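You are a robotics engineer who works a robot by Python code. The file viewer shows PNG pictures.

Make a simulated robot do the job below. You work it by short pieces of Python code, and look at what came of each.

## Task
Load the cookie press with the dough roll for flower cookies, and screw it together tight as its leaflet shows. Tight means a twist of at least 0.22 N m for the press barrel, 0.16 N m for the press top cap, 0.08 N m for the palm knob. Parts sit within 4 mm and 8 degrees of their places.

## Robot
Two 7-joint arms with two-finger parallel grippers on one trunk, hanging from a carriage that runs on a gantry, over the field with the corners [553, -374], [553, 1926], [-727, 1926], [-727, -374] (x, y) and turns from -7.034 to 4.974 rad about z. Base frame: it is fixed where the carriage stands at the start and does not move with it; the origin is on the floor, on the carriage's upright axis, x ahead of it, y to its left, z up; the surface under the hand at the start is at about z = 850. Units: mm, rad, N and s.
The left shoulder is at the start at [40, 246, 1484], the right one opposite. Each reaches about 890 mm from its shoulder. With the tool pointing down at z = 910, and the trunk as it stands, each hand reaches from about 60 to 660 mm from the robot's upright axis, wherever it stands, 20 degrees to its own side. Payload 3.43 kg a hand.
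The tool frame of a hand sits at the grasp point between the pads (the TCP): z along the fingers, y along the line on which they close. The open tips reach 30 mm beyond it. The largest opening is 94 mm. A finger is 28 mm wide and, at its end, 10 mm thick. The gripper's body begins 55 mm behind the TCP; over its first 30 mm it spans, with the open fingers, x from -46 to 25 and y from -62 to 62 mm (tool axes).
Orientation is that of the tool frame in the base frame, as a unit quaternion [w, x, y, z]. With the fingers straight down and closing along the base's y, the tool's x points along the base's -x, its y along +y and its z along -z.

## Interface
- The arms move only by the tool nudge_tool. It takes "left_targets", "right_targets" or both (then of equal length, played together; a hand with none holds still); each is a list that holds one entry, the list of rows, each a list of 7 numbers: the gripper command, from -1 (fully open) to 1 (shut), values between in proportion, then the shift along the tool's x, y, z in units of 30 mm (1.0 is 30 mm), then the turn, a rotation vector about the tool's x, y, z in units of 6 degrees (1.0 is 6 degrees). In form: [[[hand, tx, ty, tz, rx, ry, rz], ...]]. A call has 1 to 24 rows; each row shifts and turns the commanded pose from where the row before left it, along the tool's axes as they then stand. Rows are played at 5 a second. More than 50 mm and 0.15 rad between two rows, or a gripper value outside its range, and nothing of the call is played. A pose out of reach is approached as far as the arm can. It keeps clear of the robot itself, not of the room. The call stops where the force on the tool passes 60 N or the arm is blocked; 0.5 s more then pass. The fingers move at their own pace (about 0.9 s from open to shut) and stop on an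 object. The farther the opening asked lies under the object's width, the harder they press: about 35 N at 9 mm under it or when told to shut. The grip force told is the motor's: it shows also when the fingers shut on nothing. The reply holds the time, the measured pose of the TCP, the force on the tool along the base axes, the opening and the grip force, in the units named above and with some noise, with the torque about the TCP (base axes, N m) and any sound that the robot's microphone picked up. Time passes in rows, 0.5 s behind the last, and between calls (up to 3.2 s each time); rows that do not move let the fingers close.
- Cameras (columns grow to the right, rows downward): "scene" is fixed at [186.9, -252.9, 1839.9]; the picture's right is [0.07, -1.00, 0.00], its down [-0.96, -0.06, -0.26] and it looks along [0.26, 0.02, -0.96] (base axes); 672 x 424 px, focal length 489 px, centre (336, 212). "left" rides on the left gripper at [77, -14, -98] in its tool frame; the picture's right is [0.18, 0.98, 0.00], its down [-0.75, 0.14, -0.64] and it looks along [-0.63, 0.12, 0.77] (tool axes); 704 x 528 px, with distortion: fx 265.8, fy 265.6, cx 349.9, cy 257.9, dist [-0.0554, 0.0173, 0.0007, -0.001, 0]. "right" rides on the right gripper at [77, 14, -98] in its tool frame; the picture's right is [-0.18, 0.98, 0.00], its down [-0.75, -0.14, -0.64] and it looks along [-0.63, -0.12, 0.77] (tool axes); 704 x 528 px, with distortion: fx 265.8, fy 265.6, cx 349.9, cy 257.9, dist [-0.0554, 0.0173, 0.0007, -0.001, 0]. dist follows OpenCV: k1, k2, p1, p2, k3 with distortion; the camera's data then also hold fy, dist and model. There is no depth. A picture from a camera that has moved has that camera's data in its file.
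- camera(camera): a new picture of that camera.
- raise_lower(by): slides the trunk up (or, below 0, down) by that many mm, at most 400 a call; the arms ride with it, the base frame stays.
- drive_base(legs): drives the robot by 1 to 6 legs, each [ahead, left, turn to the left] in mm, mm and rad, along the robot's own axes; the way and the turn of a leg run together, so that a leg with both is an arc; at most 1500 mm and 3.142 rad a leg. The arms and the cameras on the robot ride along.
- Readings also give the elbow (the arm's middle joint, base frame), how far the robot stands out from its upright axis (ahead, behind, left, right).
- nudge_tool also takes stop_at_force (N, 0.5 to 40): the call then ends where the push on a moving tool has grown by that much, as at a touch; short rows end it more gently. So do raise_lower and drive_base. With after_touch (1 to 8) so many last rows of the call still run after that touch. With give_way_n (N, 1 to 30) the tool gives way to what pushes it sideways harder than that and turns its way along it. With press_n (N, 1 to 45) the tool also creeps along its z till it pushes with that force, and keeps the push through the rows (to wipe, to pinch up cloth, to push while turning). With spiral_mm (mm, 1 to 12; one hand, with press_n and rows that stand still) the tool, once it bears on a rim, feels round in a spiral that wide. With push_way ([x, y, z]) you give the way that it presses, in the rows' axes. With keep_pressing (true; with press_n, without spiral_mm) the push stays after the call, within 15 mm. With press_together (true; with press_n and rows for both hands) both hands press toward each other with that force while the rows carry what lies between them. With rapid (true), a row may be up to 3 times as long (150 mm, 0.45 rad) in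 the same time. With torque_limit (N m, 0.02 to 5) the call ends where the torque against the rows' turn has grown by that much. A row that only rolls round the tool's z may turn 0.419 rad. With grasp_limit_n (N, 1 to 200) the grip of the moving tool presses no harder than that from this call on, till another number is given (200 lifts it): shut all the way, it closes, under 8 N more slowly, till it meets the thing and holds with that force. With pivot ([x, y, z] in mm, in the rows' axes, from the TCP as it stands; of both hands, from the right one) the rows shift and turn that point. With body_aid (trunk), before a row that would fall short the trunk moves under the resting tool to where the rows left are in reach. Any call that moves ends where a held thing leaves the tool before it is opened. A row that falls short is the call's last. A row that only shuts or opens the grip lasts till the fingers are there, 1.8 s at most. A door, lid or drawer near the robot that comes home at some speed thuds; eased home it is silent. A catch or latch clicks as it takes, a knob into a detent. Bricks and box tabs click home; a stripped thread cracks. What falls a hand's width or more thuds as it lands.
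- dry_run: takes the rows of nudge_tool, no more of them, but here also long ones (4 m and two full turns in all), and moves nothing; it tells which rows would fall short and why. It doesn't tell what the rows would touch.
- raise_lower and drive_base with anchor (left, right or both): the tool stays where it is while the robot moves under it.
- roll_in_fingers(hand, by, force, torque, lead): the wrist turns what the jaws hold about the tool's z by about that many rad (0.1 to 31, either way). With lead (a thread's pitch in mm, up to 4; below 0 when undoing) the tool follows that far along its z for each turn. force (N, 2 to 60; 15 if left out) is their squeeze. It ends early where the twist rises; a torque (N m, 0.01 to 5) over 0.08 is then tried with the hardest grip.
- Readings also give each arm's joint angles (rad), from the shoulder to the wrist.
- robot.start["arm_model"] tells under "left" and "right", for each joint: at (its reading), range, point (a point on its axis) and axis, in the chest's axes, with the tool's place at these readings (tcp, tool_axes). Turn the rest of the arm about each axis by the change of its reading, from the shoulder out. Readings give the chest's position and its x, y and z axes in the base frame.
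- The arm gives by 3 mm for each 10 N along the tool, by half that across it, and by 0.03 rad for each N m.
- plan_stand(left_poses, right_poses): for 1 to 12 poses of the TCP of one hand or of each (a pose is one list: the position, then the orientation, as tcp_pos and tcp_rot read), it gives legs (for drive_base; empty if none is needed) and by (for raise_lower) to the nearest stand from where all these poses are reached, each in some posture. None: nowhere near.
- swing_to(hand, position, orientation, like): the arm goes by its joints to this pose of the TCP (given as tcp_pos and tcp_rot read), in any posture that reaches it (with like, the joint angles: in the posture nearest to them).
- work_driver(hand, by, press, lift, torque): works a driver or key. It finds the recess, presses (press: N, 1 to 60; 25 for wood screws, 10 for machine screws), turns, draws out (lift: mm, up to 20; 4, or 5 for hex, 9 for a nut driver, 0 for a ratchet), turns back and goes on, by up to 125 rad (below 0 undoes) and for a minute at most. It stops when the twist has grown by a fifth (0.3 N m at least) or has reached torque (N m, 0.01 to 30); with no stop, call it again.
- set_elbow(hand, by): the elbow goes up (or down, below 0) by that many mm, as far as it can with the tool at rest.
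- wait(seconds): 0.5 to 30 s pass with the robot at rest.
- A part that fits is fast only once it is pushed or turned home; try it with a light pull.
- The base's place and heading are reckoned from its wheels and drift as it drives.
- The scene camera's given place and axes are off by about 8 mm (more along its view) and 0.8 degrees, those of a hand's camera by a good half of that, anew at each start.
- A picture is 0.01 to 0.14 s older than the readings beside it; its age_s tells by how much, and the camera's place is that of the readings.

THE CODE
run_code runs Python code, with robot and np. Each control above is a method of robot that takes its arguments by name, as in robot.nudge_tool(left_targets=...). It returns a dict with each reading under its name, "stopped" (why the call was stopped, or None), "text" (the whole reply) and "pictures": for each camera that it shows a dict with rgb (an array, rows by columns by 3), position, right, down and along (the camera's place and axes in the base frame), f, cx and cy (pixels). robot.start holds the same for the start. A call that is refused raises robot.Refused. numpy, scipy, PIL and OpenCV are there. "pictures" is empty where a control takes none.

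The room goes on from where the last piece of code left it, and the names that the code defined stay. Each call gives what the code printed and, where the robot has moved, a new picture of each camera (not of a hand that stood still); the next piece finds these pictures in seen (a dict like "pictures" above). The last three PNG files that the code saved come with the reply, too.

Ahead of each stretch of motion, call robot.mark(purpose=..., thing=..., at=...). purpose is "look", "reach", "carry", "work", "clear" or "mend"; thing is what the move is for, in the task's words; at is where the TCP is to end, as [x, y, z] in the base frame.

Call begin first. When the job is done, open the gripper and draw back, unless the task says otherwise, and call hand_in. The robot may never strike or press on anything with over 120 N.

Request:
begin()

```text
The code runs in /workdir/runs/start0.
time: 0.0
left_tcp_pos: [536.1, 6.5, 1153.0]
left_tcp_rot: [0.001, 0.0, 1.0, 0.0]
left_ft_force: [-0.3, 0.3, 0.4]
left_moment: [0.01, -0.01, -0.02]
left_opening: 94.1
left_grasp_force: 0.1
left_joint angles: [0.532, -0.234, -0.398, 1.435, 0.03, -2.011, 0.429]
left_elbow: [233.5, 156.5, 1217.1]
right_tcp_pos: [453.8, -453.4, 1095.6]
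right_tcp_rot: [0.0, 0.0, 1.0, 0.0]
right_ft_force: [-0.4, 0.4, 0.3]
right_moment: [-0.01, 0.01, -0.03]
right_opening: 94.2
right_grasp_force: 0.1
right_joint angles: [1.288, 1.168, -1.573, 1.578, -1.309, -0.112, 1.967]
right_elbow: [194.7, -546.0, 1437.1]
trunk travel left (down, up): [-637.0, 144.0]
robot x, y, heading: [3.2, -0.6, -0.0]
stands out: [587.0, 94.0, 315.0, 611.0]
chest position: [-0.3, 0.3, 1483.4]
chest axes: [[1.0, 0.0, 0.0], [0.0, 1.0, 0.0], [0.0, 0.0, 1.0]]
at 0 s; pictures: scene, right, left
```

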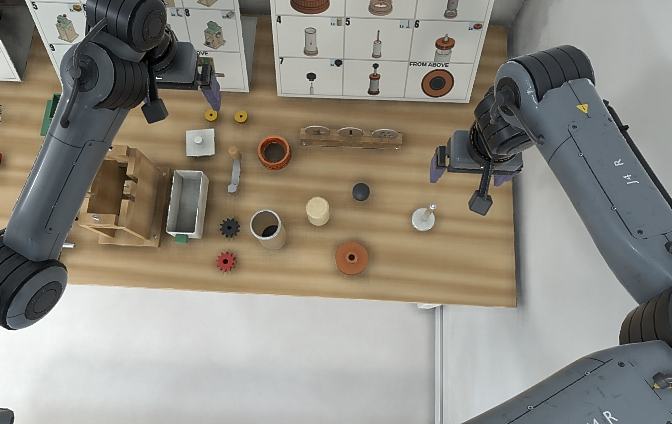

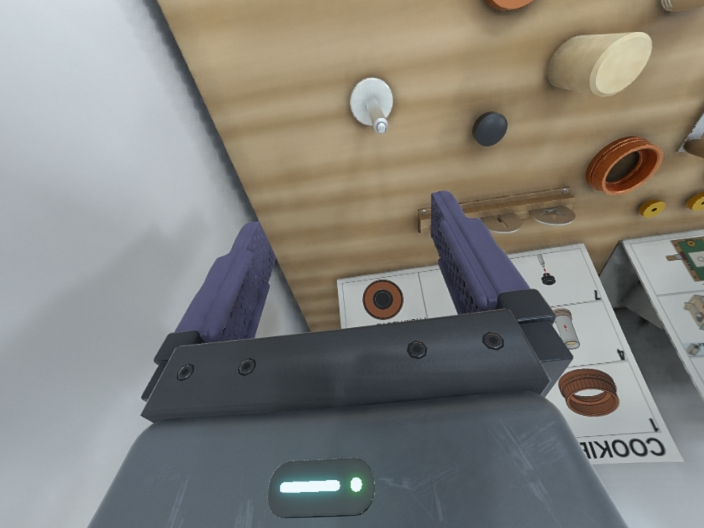

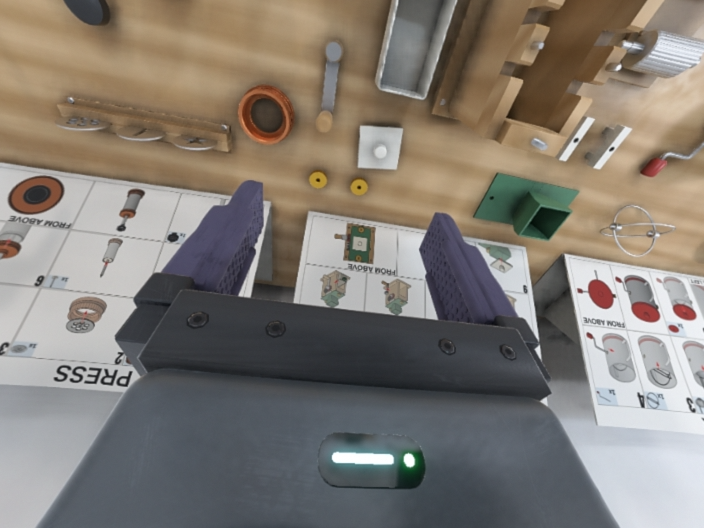

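```python
from PIL import Image
import cv2, os
print(robot.start.keys())
P=robot.start['pictures']
for k,p in P.items():
    print(k,{a:(b if a!='rgb' else b.shape) for a,b in p.items()})
def crop(p,box,s,name,rot=0):
    im=Image.fromarray(p['rgb'] if isinstance(p,dict) else p).crop(box)
    im=im.resize((int(im.width*s),int(im.height*s)),Image.LANCZOS)
    if rot: im=im.rotate(rot,expand=True)
    im.save(name)
crop(P['scene'],(260,0,500,110),5,'a.png')
crop(P['scene'],(230,110,460,290),5,'b.png')
crop(P['left'],(0,60,300,400),4,'c.png',180)
print(robot.start['arm_model'])
print(os.getcwd(), os.listdir('.'))
```

```text
dict_keys(['stopped', 'text', 'time', 'left_tcp_pos', 'left_tcp_rot', 'left_ft_force', 'left_moment', 'left_opening', 'left_grasp_force', 'left_joint angles', 'left_elbow', 'right_tcp_pos', 'right_tcp_rot', 'right_ft_force', 'right_moment', 'right_opening', 'right_grasp_force', 'right_joint angles', 'right_elbow', 'trunk travel left (down, up)', 'robot x, y, heading', 'stands out', 'chest position', 'chest axes', 'pictures', 'arm_model'])
scene {'position': array([ 186.9, -252.9, 1839.9]), 'right': array([ 0.0667, -0.9978,  0.    ]), 'down': array([-0.9628, -0.0643, -0.2623]), 'along': array([ 0.2618,  0.0175, -0.965 ]), 'f': 488.8, 'cx': 336.0, 'cy': 212.0, 'age_s': 0.057, 'rgb': (424, 672, 3)}
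right {'position': array([ 376.3, -439. , 1194.2]), 'right': array([ 0.1857,  0.9826, -0.0014]), 'down': array([ 0.7547, -0.1417,  0.6406]), 'along': array([ 0.6293, -0.12  , -0.7678]), 'f': 265.8, 'cx': 349.9, 'cy': 257.9, 'fy': 265.6, 'dist': array([-0.0554,  0.0173,  0.0007, -0.001 ,  0.    ]), 'model': 'radial', 'age_s': 0.032, 'rgb': (528, 704, 3)}
left {'position': array([ 459.4,   -7.6, 1250.7]), 'right': array([-0.1835,  0.9831, -0.0012]), 'down': array([0.7525, 0.1412, 0.6433]), 'along': array([ 0.6325,  0.1171, -0.7656]), 'f': 265.8, 'cx': 349.9, 'cy': 257.9, 'fy': 265.6, 'dist': array([-0.0554,  0.0173,  0.0007, -0.001 ,  0.    ]), 'model': 'radial', 'age_s': 0.034, 'rgb': (528, 704, 3)}
{'left': {'at': [0.53215, -0.23318, -0.39776, 1.43501, 0.03054, -2.0101, 0.42987], 'range': [[-1.15192, 2.96706], [-0.40143, 2.56563], [-2.56563, 2.56563], [0.03491, 2.51327], [-1.46608, 1.46608], [-2.00713, 2.00713], [-3.00197, 3.00197]], 'point': [[40.0, 173.2, 0.0], [40.0, 246.2, 0.0], [90.2, 222.7, -85.2], [230.7, 156.1, -267.0], [471.8, 36.0, -174.6], [536.0, 6.5, -141.3], [536.1, 6.5, -196.3]], 'axis': [[0.0, -1.0, 0.0], [0.8617, 0.0, 0.5074], [-0.4936, 0.2311, 0.8384], [-0.4419, -0.897, -0.0129], [-0.3876, 0.178, 0.9045], [-0.417, -0.9089, 0.0001], [-0.0012, 0.0007, 1.0]], 'slides': [False, False, False, False, False, False, False], 'tcp': [536.2, 6.4, -331.3], 'tool_axes': [[-1.0, 0.0002, -0.0012], [0.0002, 1.0, -0.0007], [0.0012, -0.0007, -1.0]]}, 'right': {'at': [1.28875, 1.16763, -1.57272, 1.5783, -1.30952, -0.11118, 1.96768], 'range': [[-1.15192, 2.96706], [-0.40143, 2.56563], [-2.56563, 2.56563], [0.03491, 2.51327], [-1.46608, 1.46608], [-2.00713, 2.00713], [-3.00197, 3.00197]], 'point': [[40.0, -173.2, 0.0], [40.0, -246.2, 0.0], [78.3, -339.7, -11.1], [195.3, -545.6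, -45.0], [456.4, -461.2, -121.3], [453.0, -453.2, -198.9], [453.0, -453.2, -253.9]], 'axis': [[0.0, -1.0, 0.0], [-0.2784, 0.0, -0.9605], [0.3768, -0.9198, -0.1092], [0.28, 0.0007, 0.96], [0.3835, -0.9168, -0.1111], [0.9226, 0.3859, -0.0003], [-0.0003, 0.0001, -1.0]], 'slides': [False, False, False, False, False, False, False], 'tcp': [452.9, -453.2, -388.9], 'tool_axes': [[-1.0, 0.0008, 0.0003], [0.0008, 1.0, 0.0001], [-0.0003, 0.0001, -1.0]]}}
/workdir/runs/start0 ['now.json', '.link', '.new', 'a.png', '.mark', 'c.png', '.shown', 'printed.txt', 'pics', 'b.png']
at 0 s; pictures: a.png, b.png, c.png
```

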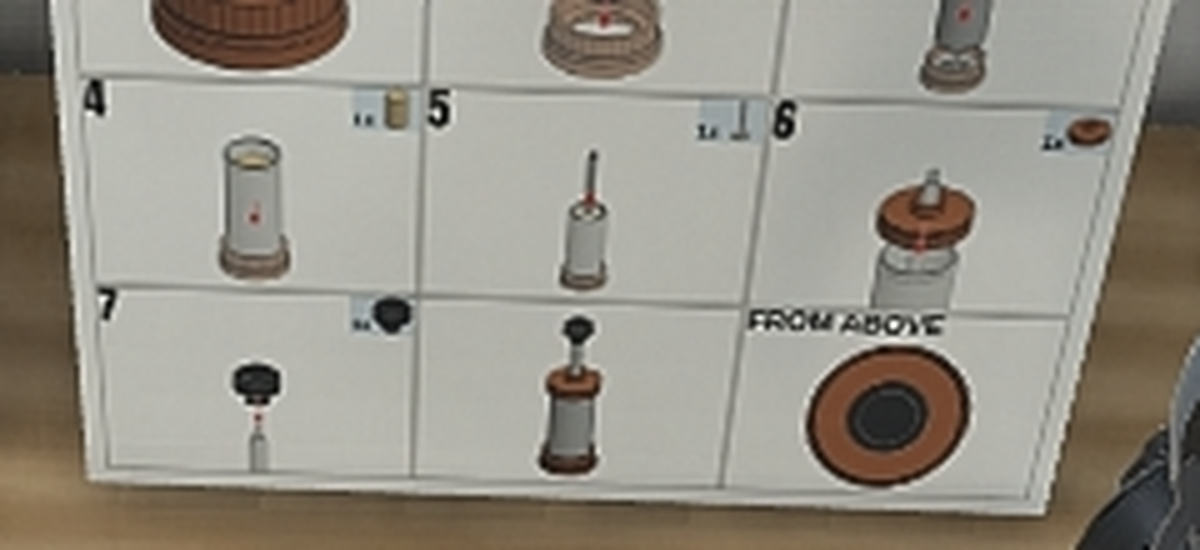

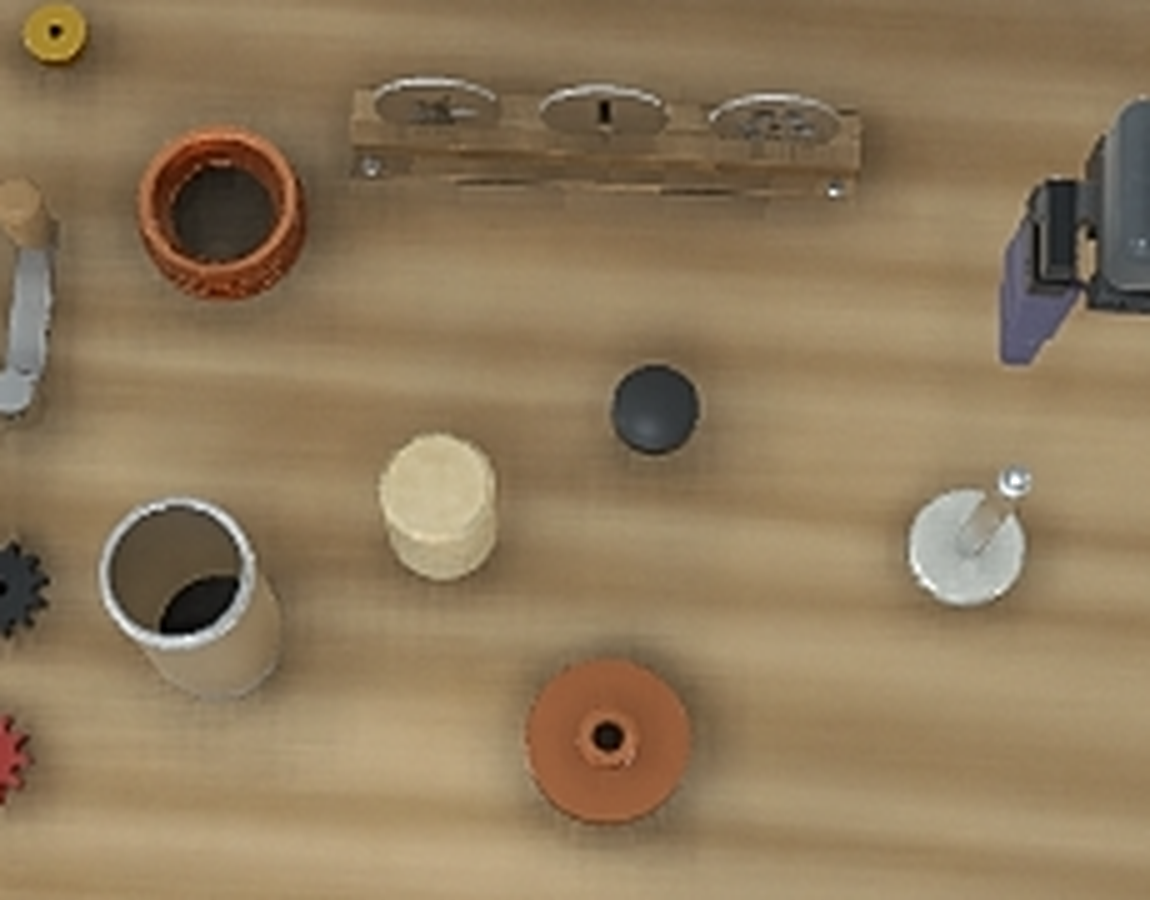

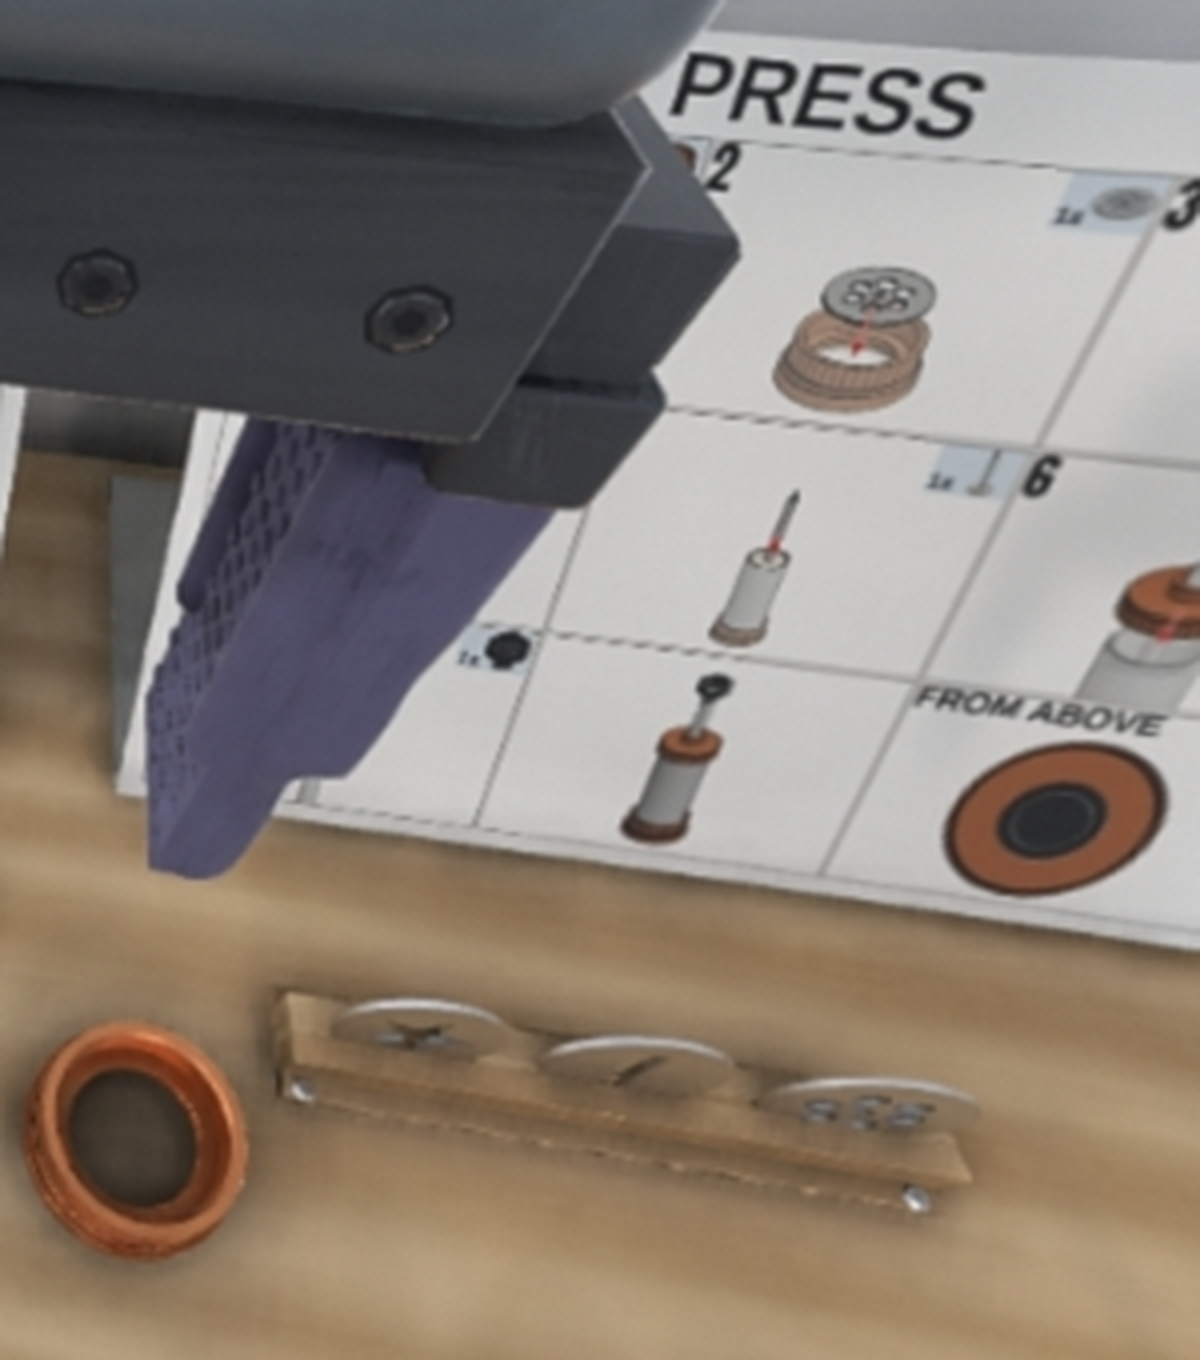

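```python
def cam(name,n=1):
    ps=[robot.camera(camera=name)['pictures'][name] for i in range(n)]
    p=dict(ps[-1]); 
    p['rgb']=np.clip(np.mean([q['rgb'].astype(float) for q in ps],0)+.5,0,255).astype(np.uint8)
    for k in ('position','right','down','along'):
        p[k]=np.mean([q[k] for q in ps],0)
    return p
S0=cam('scene',8);R0=cam('right',8);L0=cam('left',8)
for p in (S0,R0,L0): print(p['position'],p['right'],p['down'],p['along'])
crop(R0,(330,0,704,260),4,'a.png',180)
crop(R0,(480,230,704,480),5,'b.png',180)
crop(L0,(0,0,320,180),5,'c.png',180)
print(robot.camera(camera='scene')['text'])
```

```text
[ 186.9 -252.9 1839.9] [ 0.0667 -0.9978  0.    ] [-0.9628 -0.0643 -0.2623] [ 0.2618  0.0175 -0.965 ]
[ 376.3 -439.  1194.2] [ 0.1857  0.9826 -0.0014] [ 0.7547 -0.1417  0.6406] [ 0.6293 -0.12   -0.7678]
[ 459.4   -7.6 1250.7] [-0.1835  0.9831 -0.0012] [0.7525 0.1412 0.6433] [ 0.6325  0.1171 -0.7656]
taken
at 0 s; pictures: a.png, b.png, c.png
```

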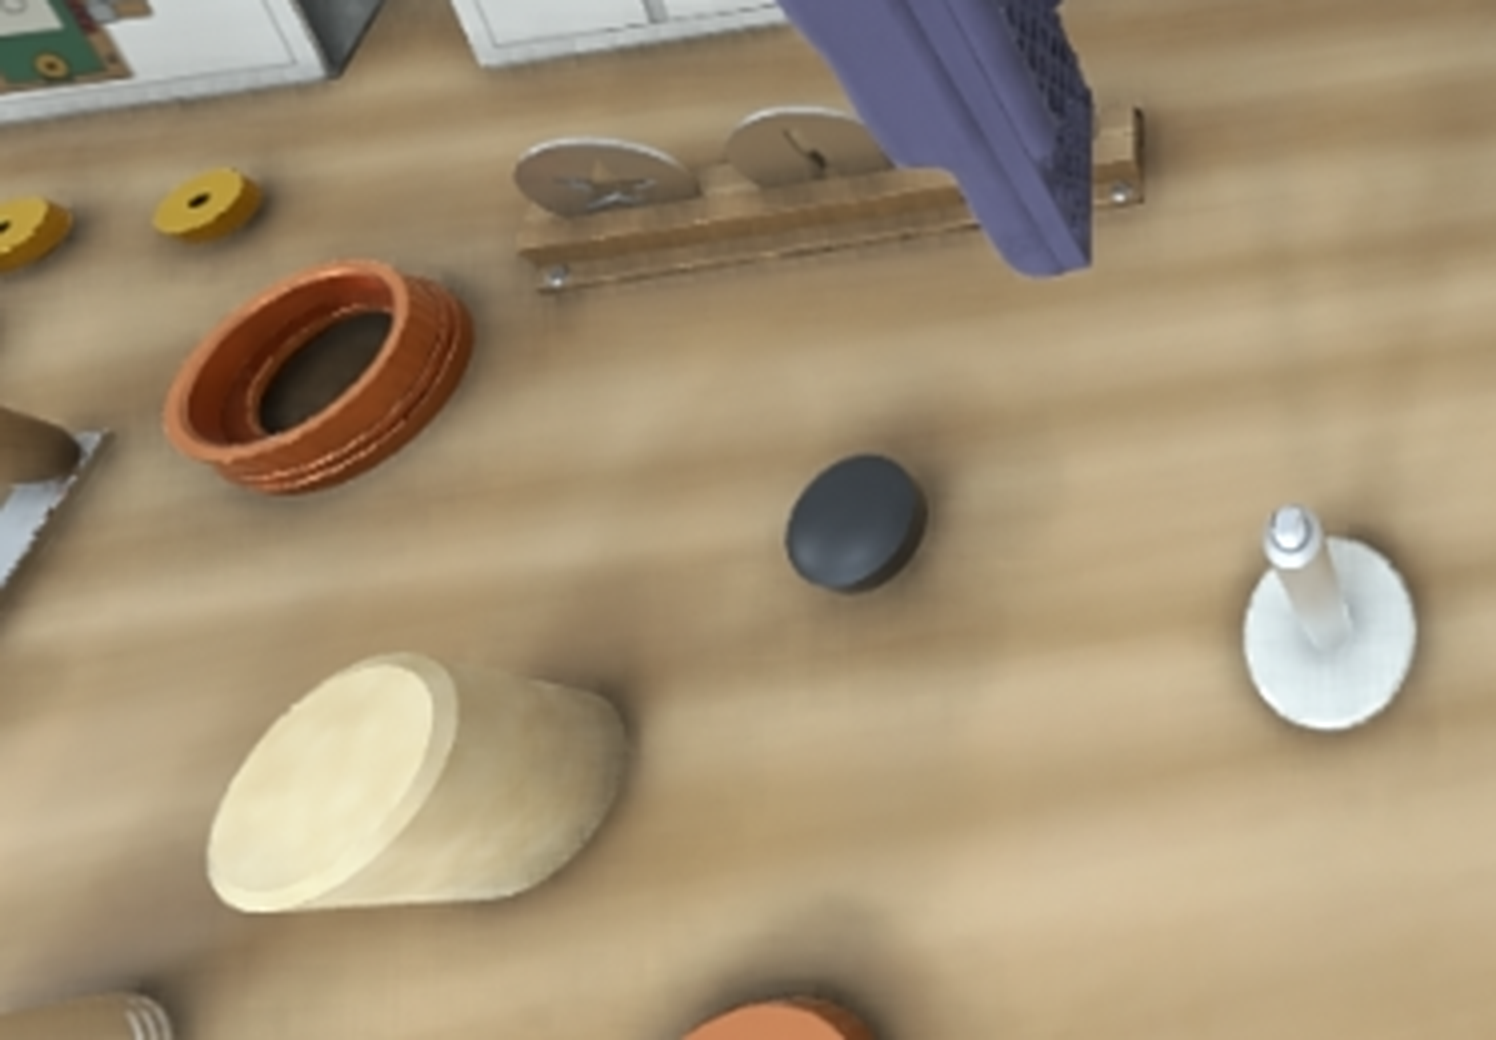

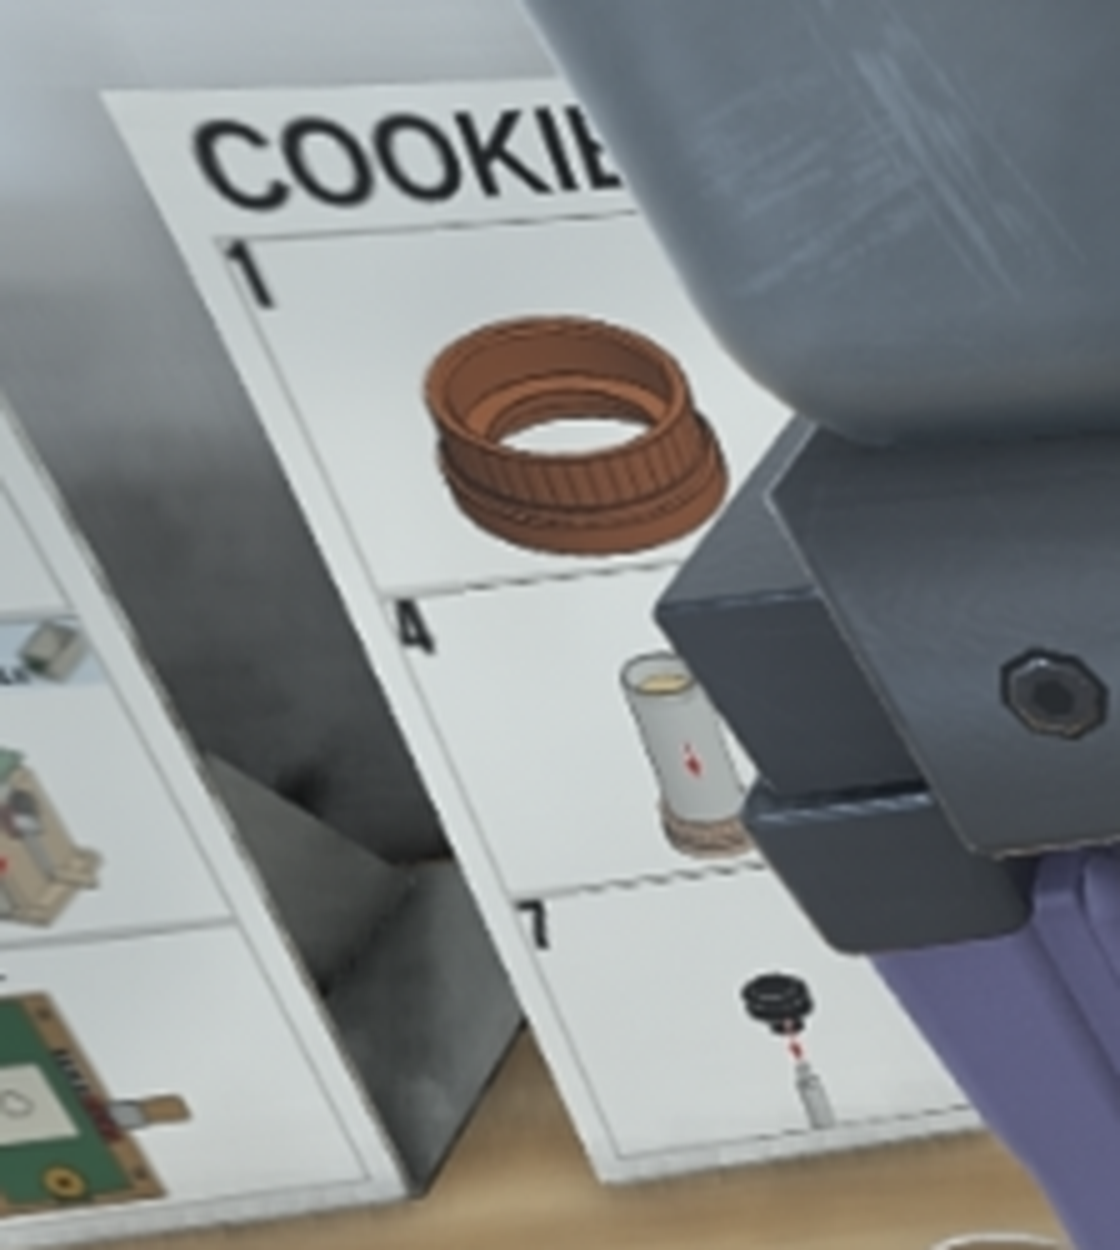

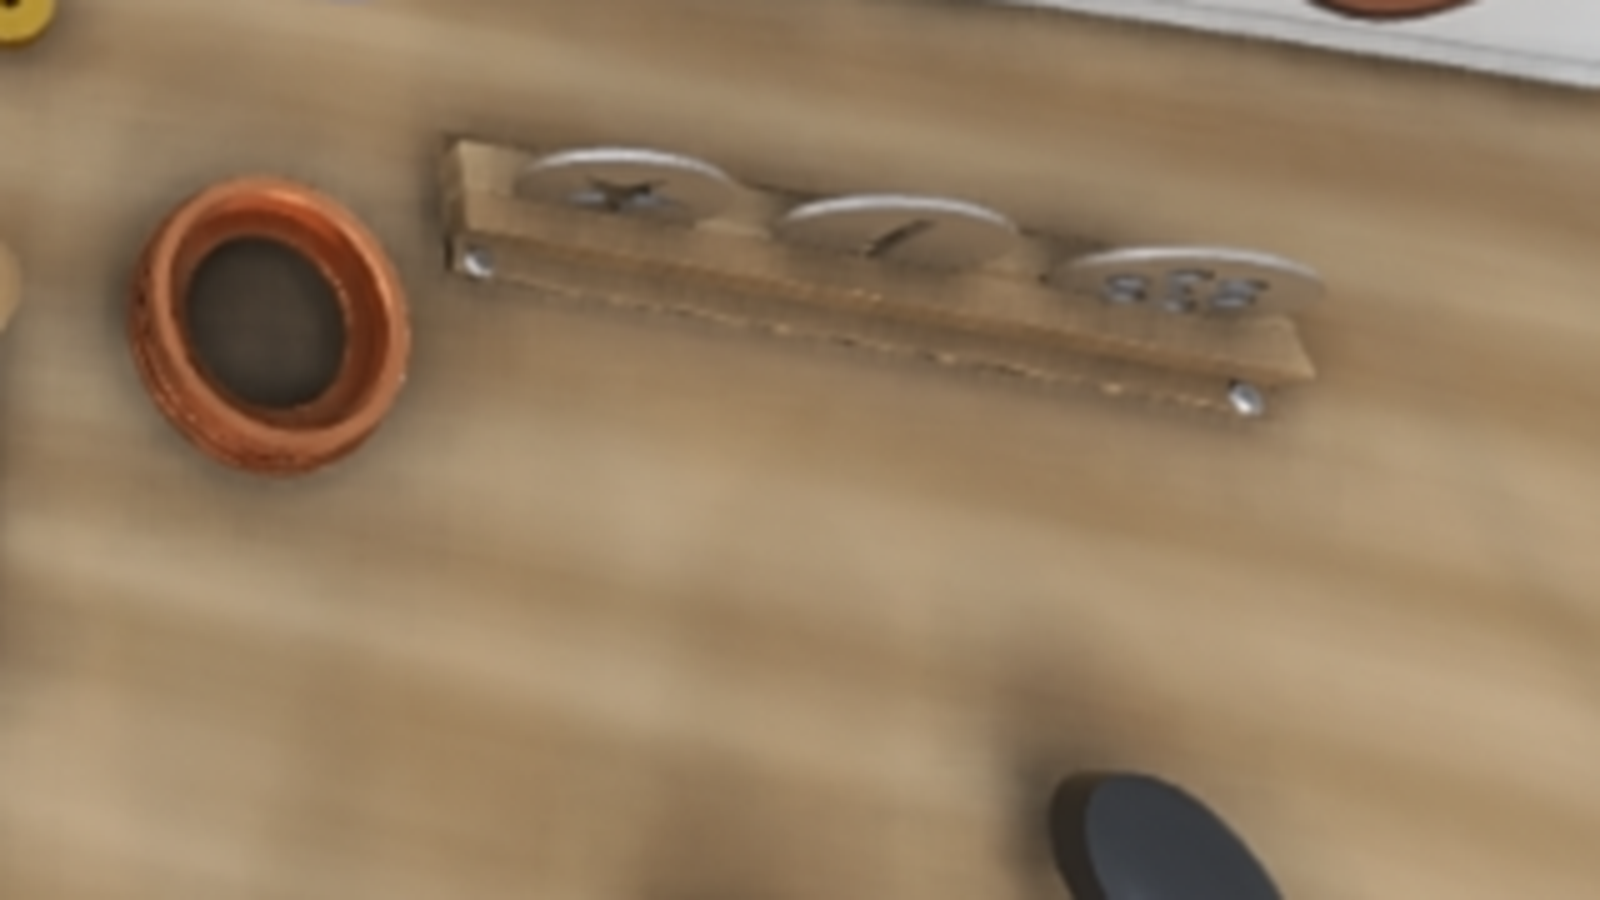

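```python
from scipy.spatial.transform import Rotation as Rot
from scipy.optimize import least_squares
def Kd(p):
    K=np.array([[p['f'],0,p['cx']],[0,p.get('fy',p['f']),p['cy']],[0,0,1.]])
    return K,np.array(p.get('dist',np.zeros(5)),float)
def Rc(p):
    M=np.array([p['right'],p['down'],p['along']],float)
    u,s,vt=np.linalg.svd(M); return u@vt
def proj(p,X):
    X=np.atleast_2d(np.array(X,float)); K,d=Kd(p)
    Xc=(X-p['position'])@Rc(p).T
    x=Xc[:,0]/Xc[:,2]; y=Xc[:,1]/Xc[:,2]; r2=x*x+y*y
    k=1+d[0]*r2+d[1]*r2*r2+d[4]*r2**3
    xd=x*k+2*d[2]*x*y+d[3]*(r2+2*x*x); yd=y*k+d[2]*(r2+2*y*y)+2*d[3]*x*y
    return np.c_[K[0,0]*xd+K[0,2],K[1,1]*yd+K[1,2]]
def ray(p,uv):
    K,d=Kd(p)
    n=cv2.undistortPointsIter(np.array(uv,float).reshape(-1,1,2),K,d,None,None,(3,50,1e-9)).reshape(-1,2)
    v=np.c_[n,np.ones(len(n))]@Rc(p)
    return (v/np.linalg.norm(v,axis=1)[:,None]).squeeze()
def onz(p,uv,z):
    v=np.atleast_2d(ray(p,uv)); t=(z-p['position'][2])/v[:,2]
    return (p['position']+v*t[:,None]).squeeze()
def tri(*obs):
    A=np.zeros((3,3));b=np.zeros(3)
    for p,uv in obs:
        v=ray(p,uv);M=np.eye(3)-np.outer(v,v);A+=M;b+=M@p['position']
    X=np.linalg.solve(A,b)
    return X.round(1),[(proj(p,X)[0]-uv).round(1).tolist() for p,uv in obs]
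np.set_printoptions(suppress=True,precision=3,linewidth=160)
s=lambda x,y:(230+x/5-.5,110+y/5-.5)
r=lambda x,y:(704-x/4-.5,260-y/4-.5)
l=lambda x,y:(320-x/5-.5,180-y/5-.5)
print('screwL',tri((S0,s(371,166)),(R0,r(555,277)),(L0,l(478,262))), tri((R0,r(555,277)),(L0,l(478,262))))
print('screwR',tri((S0,s(835,189)),(R0,r(1121,193)),(L0,l(1245,398))), tri((R0,r(1121,193)),(L0,l(1245,398))))
print('yellow',tri((S0,s(55,31)),(R0,r(199,201)),(L0,l(10,1))),tri((R0,r(199,201)),(L0,l(10,1))))
print('ring top',tri((S0,s(219,202)),(R0,r(288,360)),(L0,l(280,316))))
print('knob',tri((S0,s(655,408)),(R0,r(853,522))))
print('rod top',tri((S0,s(1015,481)),(R0,r(1290,520))))
print('piston',tri((S0,s(967,546)),(R0,r(1330,632))))
print('dough top',tri((S0,s(437,487)),(R0,r(328,778))))
for n,uv,z in [('barrel',s(177,572),960),('barrel b',s(218,635),850),('cap',s(608,741),870),('disc',s(775,95),905)]:
    print(n,onz(S0,uv,z))
crop(S0,(240,125,340,260),9,'a.png')
crop(S0,(320,115,450,285),7,'b.png')
```

```text
screwL (array([ 593.8, -162.1,  851.8]), [[3.1, 5.6], [3.9, 1.8], [2.9, 7.1]]) (array([ 588.1, -167.1,  849.6]), [[0.6, -2.0], [-0.6, 1.9]])
screwR (array([ 593.1, -363.6,  854.4]), [[3.2, 6.6], [4.7, 2.7], [4.3, 8.1]]) (array([ 587. , -369.3,  850.7]), [[0.2, -1.5], [-0.4, 1.7]])
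yellow (array([647.8, -20.1, 854.6]), [[3.9, 5.3], [3.0, 1.1], [3.2, 6.5]]) (array([640.8, -27.1, 855.1]), [[0.8, -2.1], [-0.7, 1.8]])
ring top (array([ 564.8, -101. ,  872.5]), [[3.0, 5.5], [4.7, 1.6], [2.6, 7.8]])
knob (array([ 497.2, -283.7,  847.6]), [[-0.3, 3.7], [-0.0, 6.8]])
rod top (array([ 450.8, -421.9,  933.8]), [[0.3, 3.4], [2.0, 7.3]])
piston (array([ 442.3, -421. ,  853.6]), [[2.0, 4.7], [5.2, 8.3]])
dough top (array([ 440.9, -198.2,  906.6]), [[0.1, 3.5], [-1.0, 8.8]])
barrel [ 393.994 -107.     960.   ]
barrel b [ 394.287 -108.513  850.   ]
cap [ 357.256 -271.857  870.   ]
disc [ 626.684 -324.544  905.   ]
at 0 s; pictures: a.png, b.png
```

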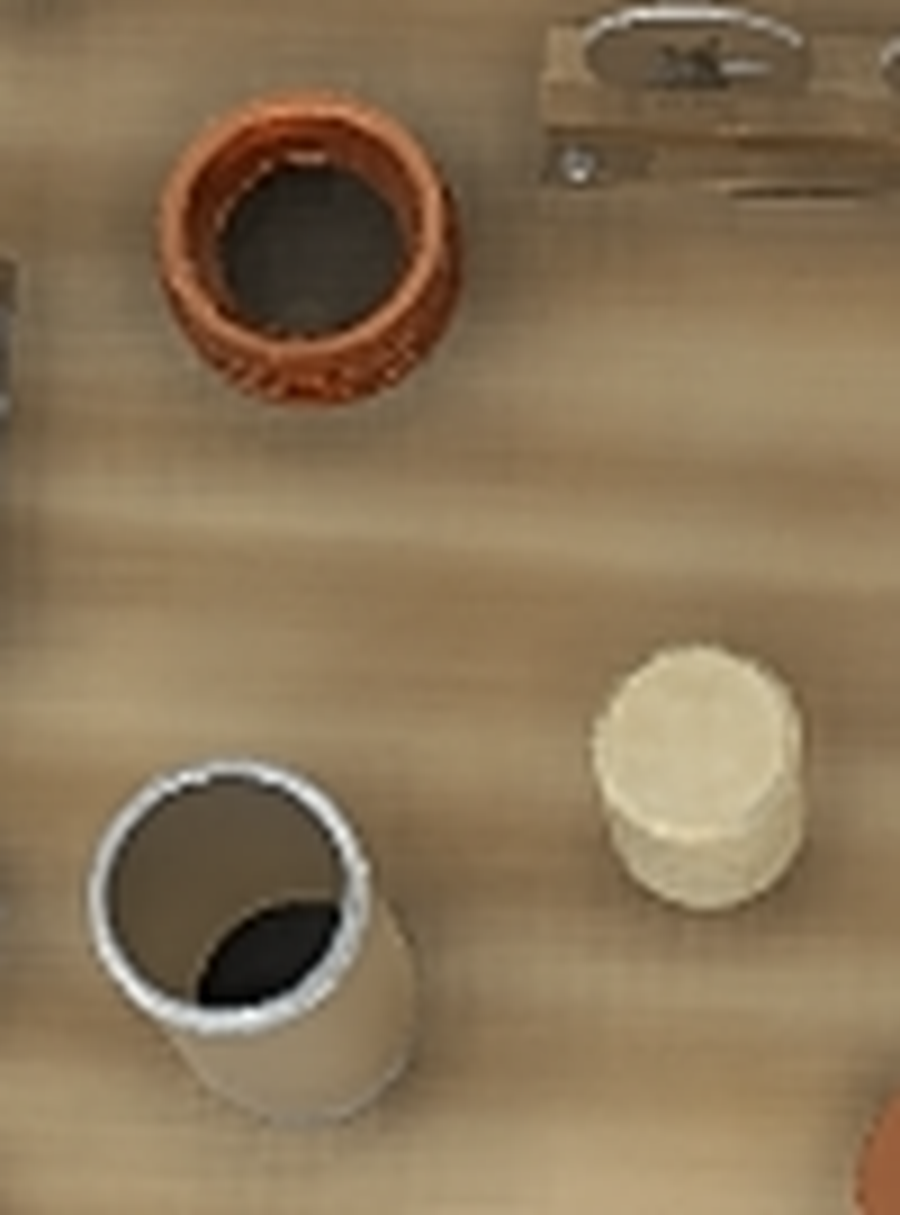

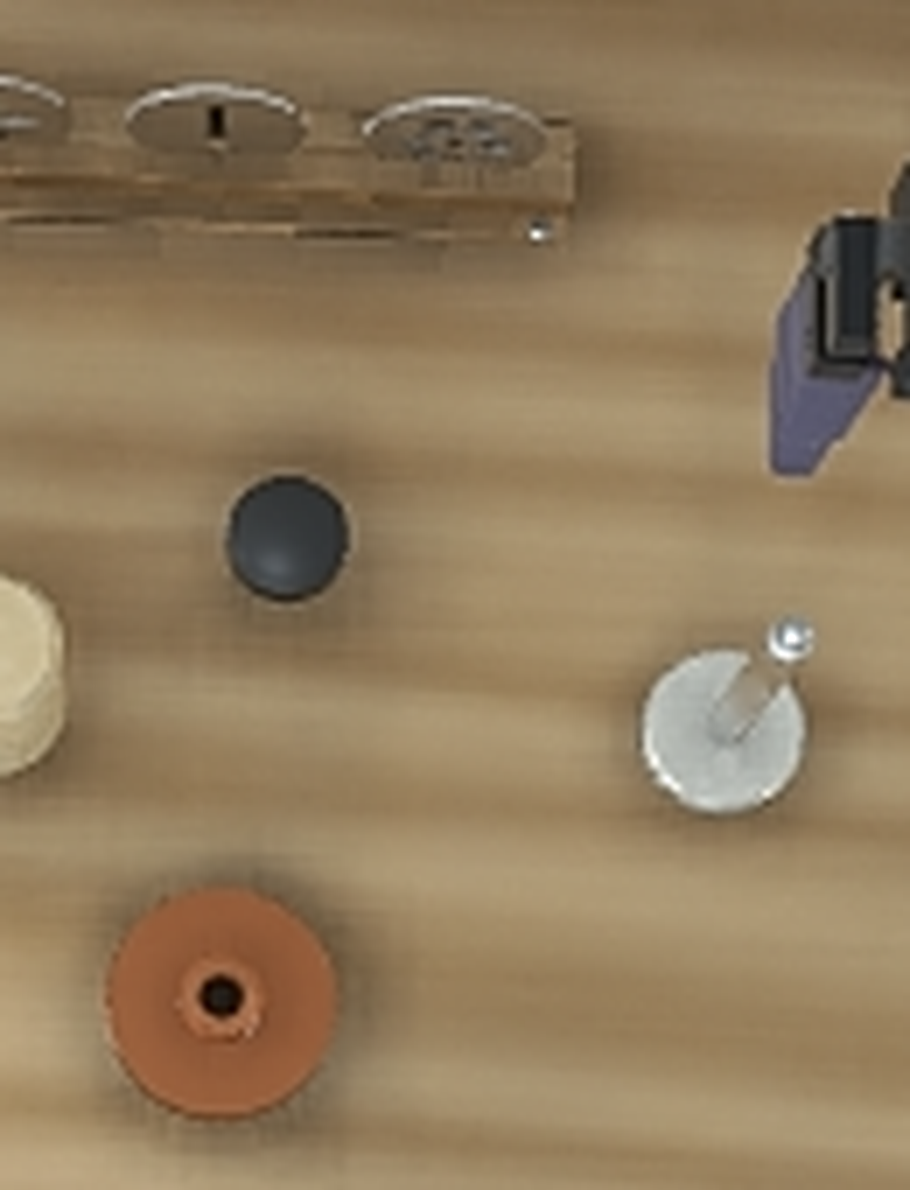

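```python
CAL={'scene':np.zeros(6),'left':np.zeros(6),'right':np.zeros(6)}
S0['name']='scene';R0['name']='right';L0['name']='left'
def fix(p,c=None):
    c=CAL[p['name']] if c is None else c
    M=Rc(p); q=dict(p)
    q['position']=p['position']+c[:3]@M
    M2=Rot.from_rotvec(np.radians(c[3:])).as_matrix().T@M
    q['right'],q['down'],q['along']=M2
    return q
PTS={'screwL':[(S0,s(371,166)),(R0,r(555,277)),(L0,l(478,262))],
'screwR':[(S0,s(835,189)),(R0,r(1121,193)),(L0,l(1245,398))],
'yellow':[(S0,s(55,31)),(R0,r(199,201)),(L0,l(10,1))],
'yellow2':[(S0,(211,115.3)),(R0,r(3,227)),(L0,(359.3,186.8))],
'ring':[(S0,s(219,202)),(R0,r(291,358)),(L0,l(280,316))],
'knob':[(S0,s(655,408)),(R0,r(851,522))],
'rod':[(S0,s(1015,481)),(R0,r(1291,528))],
'piston':[(S0,s(967,546)),(R0,r(1330,632))],
'dough':[(S0,s(437,485)),(R0,r(328,776))]}
def ba0():
    names=list(PTS); X0=np.concatenate([tri(*PTS[n])[0] for n in names])
    def f(x):
        c={'scene':x[:6],'left':x[6:12],'right':x[12:18]}; X=x[18:].reshape(-1,3); res=[]
        for n,Xi in zip(names,X):
            for p,uv in PTS[n]: res+=list((proj(fix(p,c[p['name']]),Xi)[0]-uv)/0.6)
        res+=list(x[:6]/[6,6,10,.6,.6,.6])+list(x[6:12]/[3,3,4,.35,.35,.35])+list(x[12:18]/[3,3,4,.35,.35,.35])
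        res+=[(X[0,2]-X[1,2])/.3,(X[0,2]-854)/3,(X[2,2]-X[3,2])/.3]+list((X[6,:2]-X[7,:2])/.5)
        return np.array(res)
    o=least_squares(f,np.r_[np.zeros(18),X0]); x=o.x
    print(o.cost,x[:18].reshape(3,6))
    for n,Xi in zip(names,x[18:].reshape(-1,3)): print(n,Xi)
    return {'scene':x[:6],'left':x[6:12],'right':x[12:18]}
CAL.update(ba0())
Sf,Rf,Lf=fix(S0),fix(R0),fix(L0)
print('star c',tri((Sf,s(434,106)),(Rf,r(606,188)),(Lf,l(622,194))))
print('slot c',tri((Sf,s(604,116)),(Rf,r(808,152)),(Lf,l(897,240))))
print('flower c',tri((Sf,s(773,125)),(Lf,l(1183,293))))
print('crank handle top',tri((Sf,(233.5,151)),(Lf,(324,123))))
print('crank hub top',tri((Sf,(232,188.5)),(Lf,(333,50))))
print('white knob',tri((Sf,(198,139.5)),(Lf,(380,151.5))))
print('bin corner',tri((Sf,(202,171.5)),(Lf,(378,88))),tri((Sf,(174,170)),(Lf,(425,99))))
print('frame corner',tri((Sf,(127,147)),(Lf,(505,118))))
for n,uv,z in [('barrel',s(177,572),962),('barrel b',s(218,635),850),('cap',s(608,741),868),('leaflet l',(277,96),850),('leaflet r',(469,102),850),('edge',(300,296),850),('corner',(516,307),850),('gear',(229,228),858),('bin near',(196,234),890)]:
    print(n,onz(Sf,uv,z))
crop(S0,(60,100,300,290),5,'a.png')
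crop(L0,(220,0,660,220),3.4,'b.png',180)
```

```text
9.286897738006564 [[ 3.303  0.896  1.121 -0.893  0.267  0.602]
 [-0.531  1.88   1.37  -0.156 -0.054 -0.066]
 [ 0.639 -1.685 -2.011 -0.219  0.399 -0.149]]
screwL [ 587.617 -165.153  853.748]
screwR [ 587.74  -366.281  853.736]
yellow [639.149 -25.588 860.084]
yellow2 [639.593  38.898 860.   ]
ring [ 559.167 -104.712  874.013]
knob [ 479.257 -292.276  873.387]
rod [ 431.535 -423.107  969.4  ]
piston [ 431.407 -423.277  858.685]
dough [ 429.533 -207.215  919.118]
star c (array([ 603.4, -193.9,  882.1]), [[0.3, 0.6], [0.2, 0.7], [0.5, 0.3]])
slot c (array([ 602.8, -264.7,  884.7]), [[-0.2, 0.1], [-0.1, -0.3], [-0.2, 0.5]])
flower c (array([ 602.7, -336.1,  883.2]), [[-0.1, 0.4], [0.0, 0.7]])
crank handle top (array([549.3, -25.1, 885.5]), [[0.3, -0.5], [0.5, -0.8]])
crank hub top (array([473.5, -25.8, 864.9]), [[0.2, -0.2], [0.4, -0.4]])
white knob (array([575.5,  56. , 872.4]), [[0.2, -0.3], [0.4, -0.4]])
bin corner (array([498.5,  32.5, 891.6]), [[0.4, -0.3], [0.8, -0.5]]) (array([499.6,  91.6, 887.2]), [[0.4, -0.1], [0.7, -0.1]])
frame corner (array([ 485.9,  120.5, 1035.1]), [[3.1, 1.5], [5.9, 4.3]])
barrel [ 380.154 -116.157  962.   ]
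barrel b [ 379.298 -117.554  850.   ]
cap [ 341.385 -279.695  868.   ]
leaflet l [696.759 -98.501 850.   ]
leaflet r [ 706.143 -524.377  850.   ]
edge [ 261.472 -181.799  850.   ]
corner [ 263.731 -612.505  850.   ]
gear [390.416 -26.779 858.   ]
bin near [368.026  29.584 890.   ]
at 0 s; pictures: a.png, b.png
```

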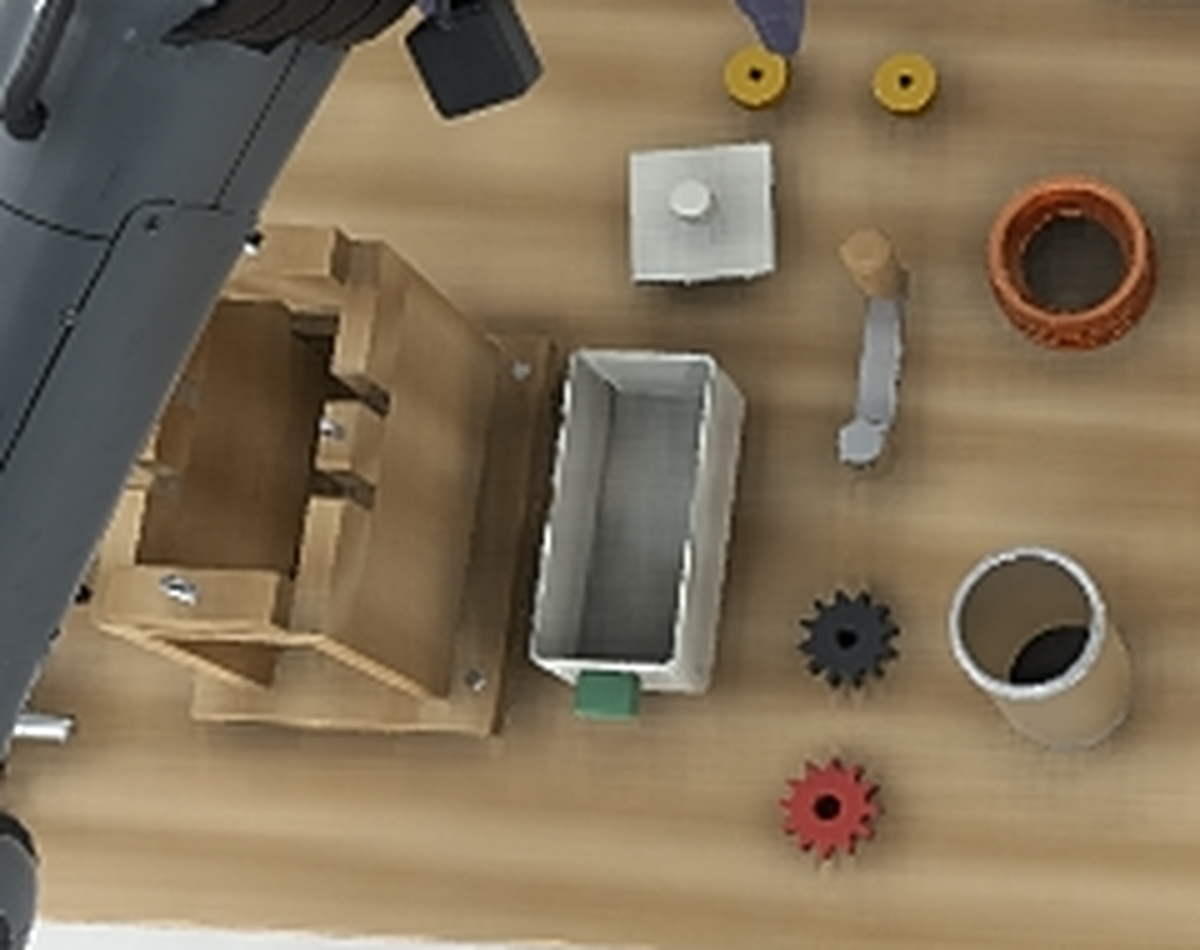

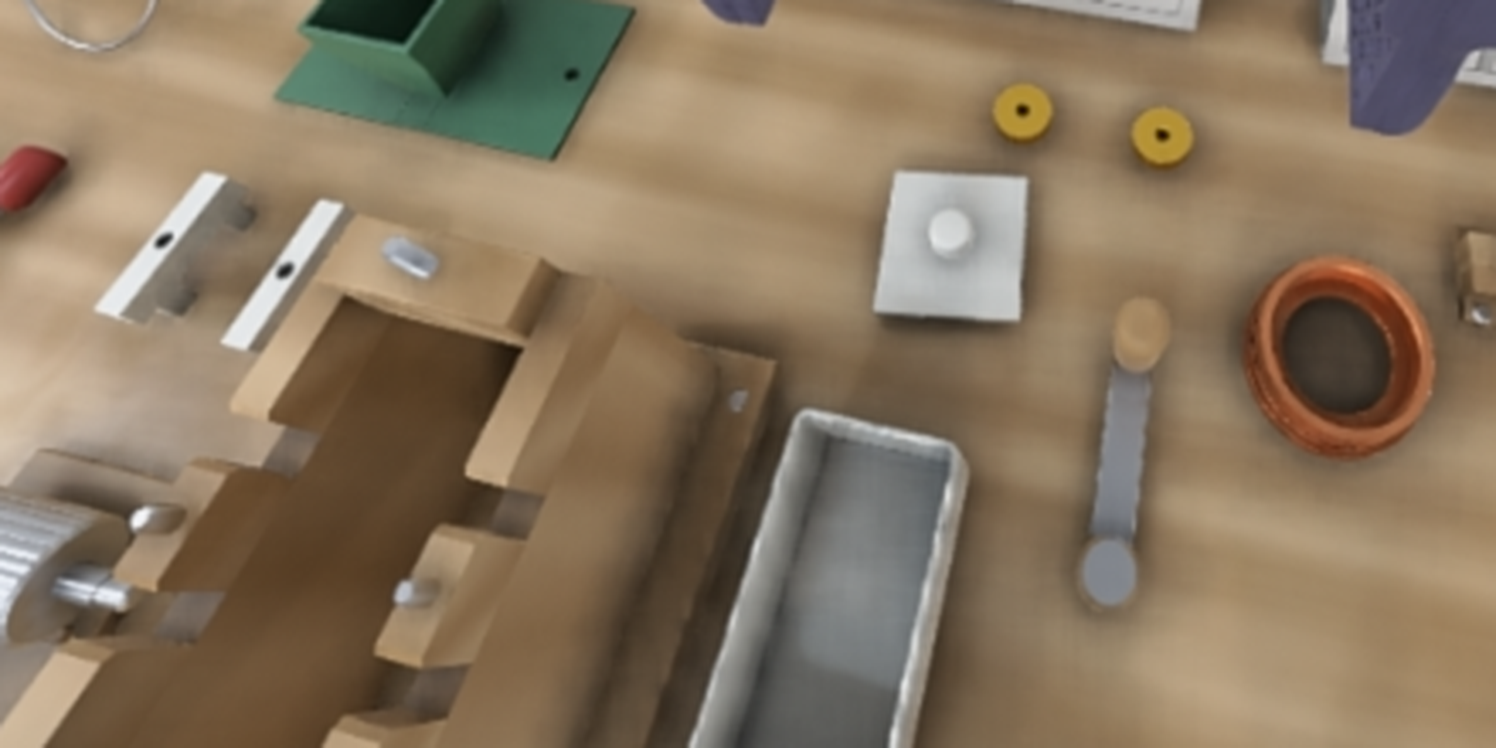

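```python
ST=dict(robot.start)
def q2R(q): return Rot.from_quat([q[1],q[2],q[3],q[0]]).as_matrix()
def R2q(R):
    q=Rot.from_matrix(R).as_quat(); return [q[3],q[0],q[1],q[2]]
def azv(a): return np.array([np.cos(np.radians(a)),np.sin(np.radians(a)),0.])
Z=np.array([0,0,1.])
def ori(cam_az,tilt_az=0,tilt=0):
    x=azv(cam_az);z=-Z;R=np.c_[x,np.cross(z,x),z]
    return Rot.from_rotvec(np.cross(Z,azv(tilt_az))*np.radians(tilt)).as_matrix()@R
def pose(h): return np.array(ST[h+'_tcp_pos'],float),q2R(ST[h+'_tcp_rot'])
def gcmd(w): return float(np.clip(1-2*w/94.,-1,1))
def mkrows(p0,R0_,way):
    rows=[];p,R=p0,R0_
    for (p1,R1,g) in way:
        rows.append([float(g)]+list(map(float,R.T@(p1-p)/30))+list(map(float,np.degrees(Rot.from_matrix(R.T@R1).as_rotvec())/6)))
        p,R=p1,R1
    return rows
AM=robot.start['arm_model']
def fk(h,q,chest=None):
    m=AM[h];R=np.eye(3);t=np.zeros(3);pts=[]
    for i in range(7):
        a=np.array(m['axis'][i]);c=np.array(m['point'][i]);pts.append(R@c+t)
        Ri=Rot.from_rotvec(a/np.linalg.norm(a)*(q[i]-m['at'][i])).as_matrix()
        t=t+R@(c-Ri@c);R=R@Ri
    cp,ca=(np.array(ST['chest position']),np.array(ST['chest axes']).T) if chest is None else chest
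    return cp+ca@(R@np.array(m['tcp'])+t),ca@R@np.array(m['tool_axes']).T,cp+np.array(pts)@ca.T
def ik(h,p,R,q0,chest=None,w=0.3):
    rg=np.array(AM[h]['range']);q0=np.clip(q0,rg[:,0]+1e-3,rg[:,1]-1e-3)
    def f(q):
        a,b,_=fk(h,q,chest);return np.r_[a-p,Rot.from_matrix(R.T@b).as_rotvec()*300,(q-q0)*w]
    o=least_squares(f,q0,bounds=(rg[:,0],rg[:,1]));return o.x,np.linalg.norm(o.fun[:6])
def dry(h,way):
    p,R=pose(h)
    return robot.dry_run(**{h+'_targets':[mkrows(p,R,[(np.array(a,float),b,-1) for a,b in way])]})['text']
print(fk('right',ST['right_joint angles'])[:2])
print('A',dry('right',[((603,-336,1000),ori(90)),((603,-336,927),ori(90)),((603,-336,1000),ori(90)),((545,-135,960),ori(155,245,50)),((545,-135,915),ori(155,245,50))]))
print('B',dry('right',[((603,-336,1000),ori(270)),((603,-336,927),ori(270)),((603,-336,1000),ori(270)),((545,-135,960),ori(335,245,50)),((545,-135,915),ori(335,245,50))]))
print('C',dry('right',[((603,-336,1000),ori(270)),((603,-336,927),ori(270)),((603,-336,1000),ori(270)),((545,-135,960),ori(155,245,50)),((545,-135,915),ori(155,245,50))]))
for az in (180,165,150):
  for t in (55,65):
    Rr=ori(az+180,az,t);p=np.array([559,-105,879])+azv(az)*15
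    print(az,t,dry('left',[(p+[-60,0,100],Rr),(p,Rr)]))
    print(robot.plan_stand(left_poses=[list(p)+R2q(Rr)])['text'])
```

```text
(array([ 452.355, -453.309, 1094.12 ]), array([[-1.   ,  0.001, -0.001],
       [ 0.001,  1.   , -0.001],
       [ 0.001, -0.001, -1.   ]]))
A every row is in reach
B every row is in reach
C every row is in reach
180 55 left hand would fall short: row 1, 2 (row 1: the arm would meet the robot's body; short by 200.0 mm and 2.95 rad; the last pose is in reach with the trunk moved by -100.0 mm; with body_aid the robot looks for a place from which the rows are in reach)
legs: []
by: -300.0
180 65 left hand would fall short: row 1, 2 (row 1: the arm would meet the robot's body; short by 202.0 mm and 2.985 rad; the last pose is in reach with the trunk moved by -100.0 mm; with body_aid the robot looks for a place from which the rows are in reach)
legs: []
by: -300.0
165 55 left hand would fall short: row 1, 2 (row 1: the arm would meet the robot's body; short by 200.0 mm and 2.758 rad; another posture of the arm reaches the last pose; with body_aid the robot looks for a place from which the rows are in reach)
legs: []
by: -200.0
165 65 left hand would fall short: row 1, 2 (row 1: the arm would meet the robot's body; short by 200.0 mm and 2.775 rad; another posture of the arm reaches the last pose; with body_aid the robot looks for a place from which the rows are in reach)
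legs: []
by: -200.0
150 55 left hand would fall short: row 1, 2 (row 1: the arm would meet the robot's body; short by 192.0 mm and 2.461 rad; another posture of the arm reaches the last pose; with body_aid the robot looks for a place from which the rows are in reach)
legs: []
by: -200.0
150 65 left hand would fall short: row 1, 2 (row 1: the arm would meet the robot's body; short by 190.0 mm and 2.461 rad; another posture of the arm reaches the last pose; with body_aid the robot looks for a place from which the rows are in reach)
legs: []
by: -200.0
at 0 s; pictures: scene
```

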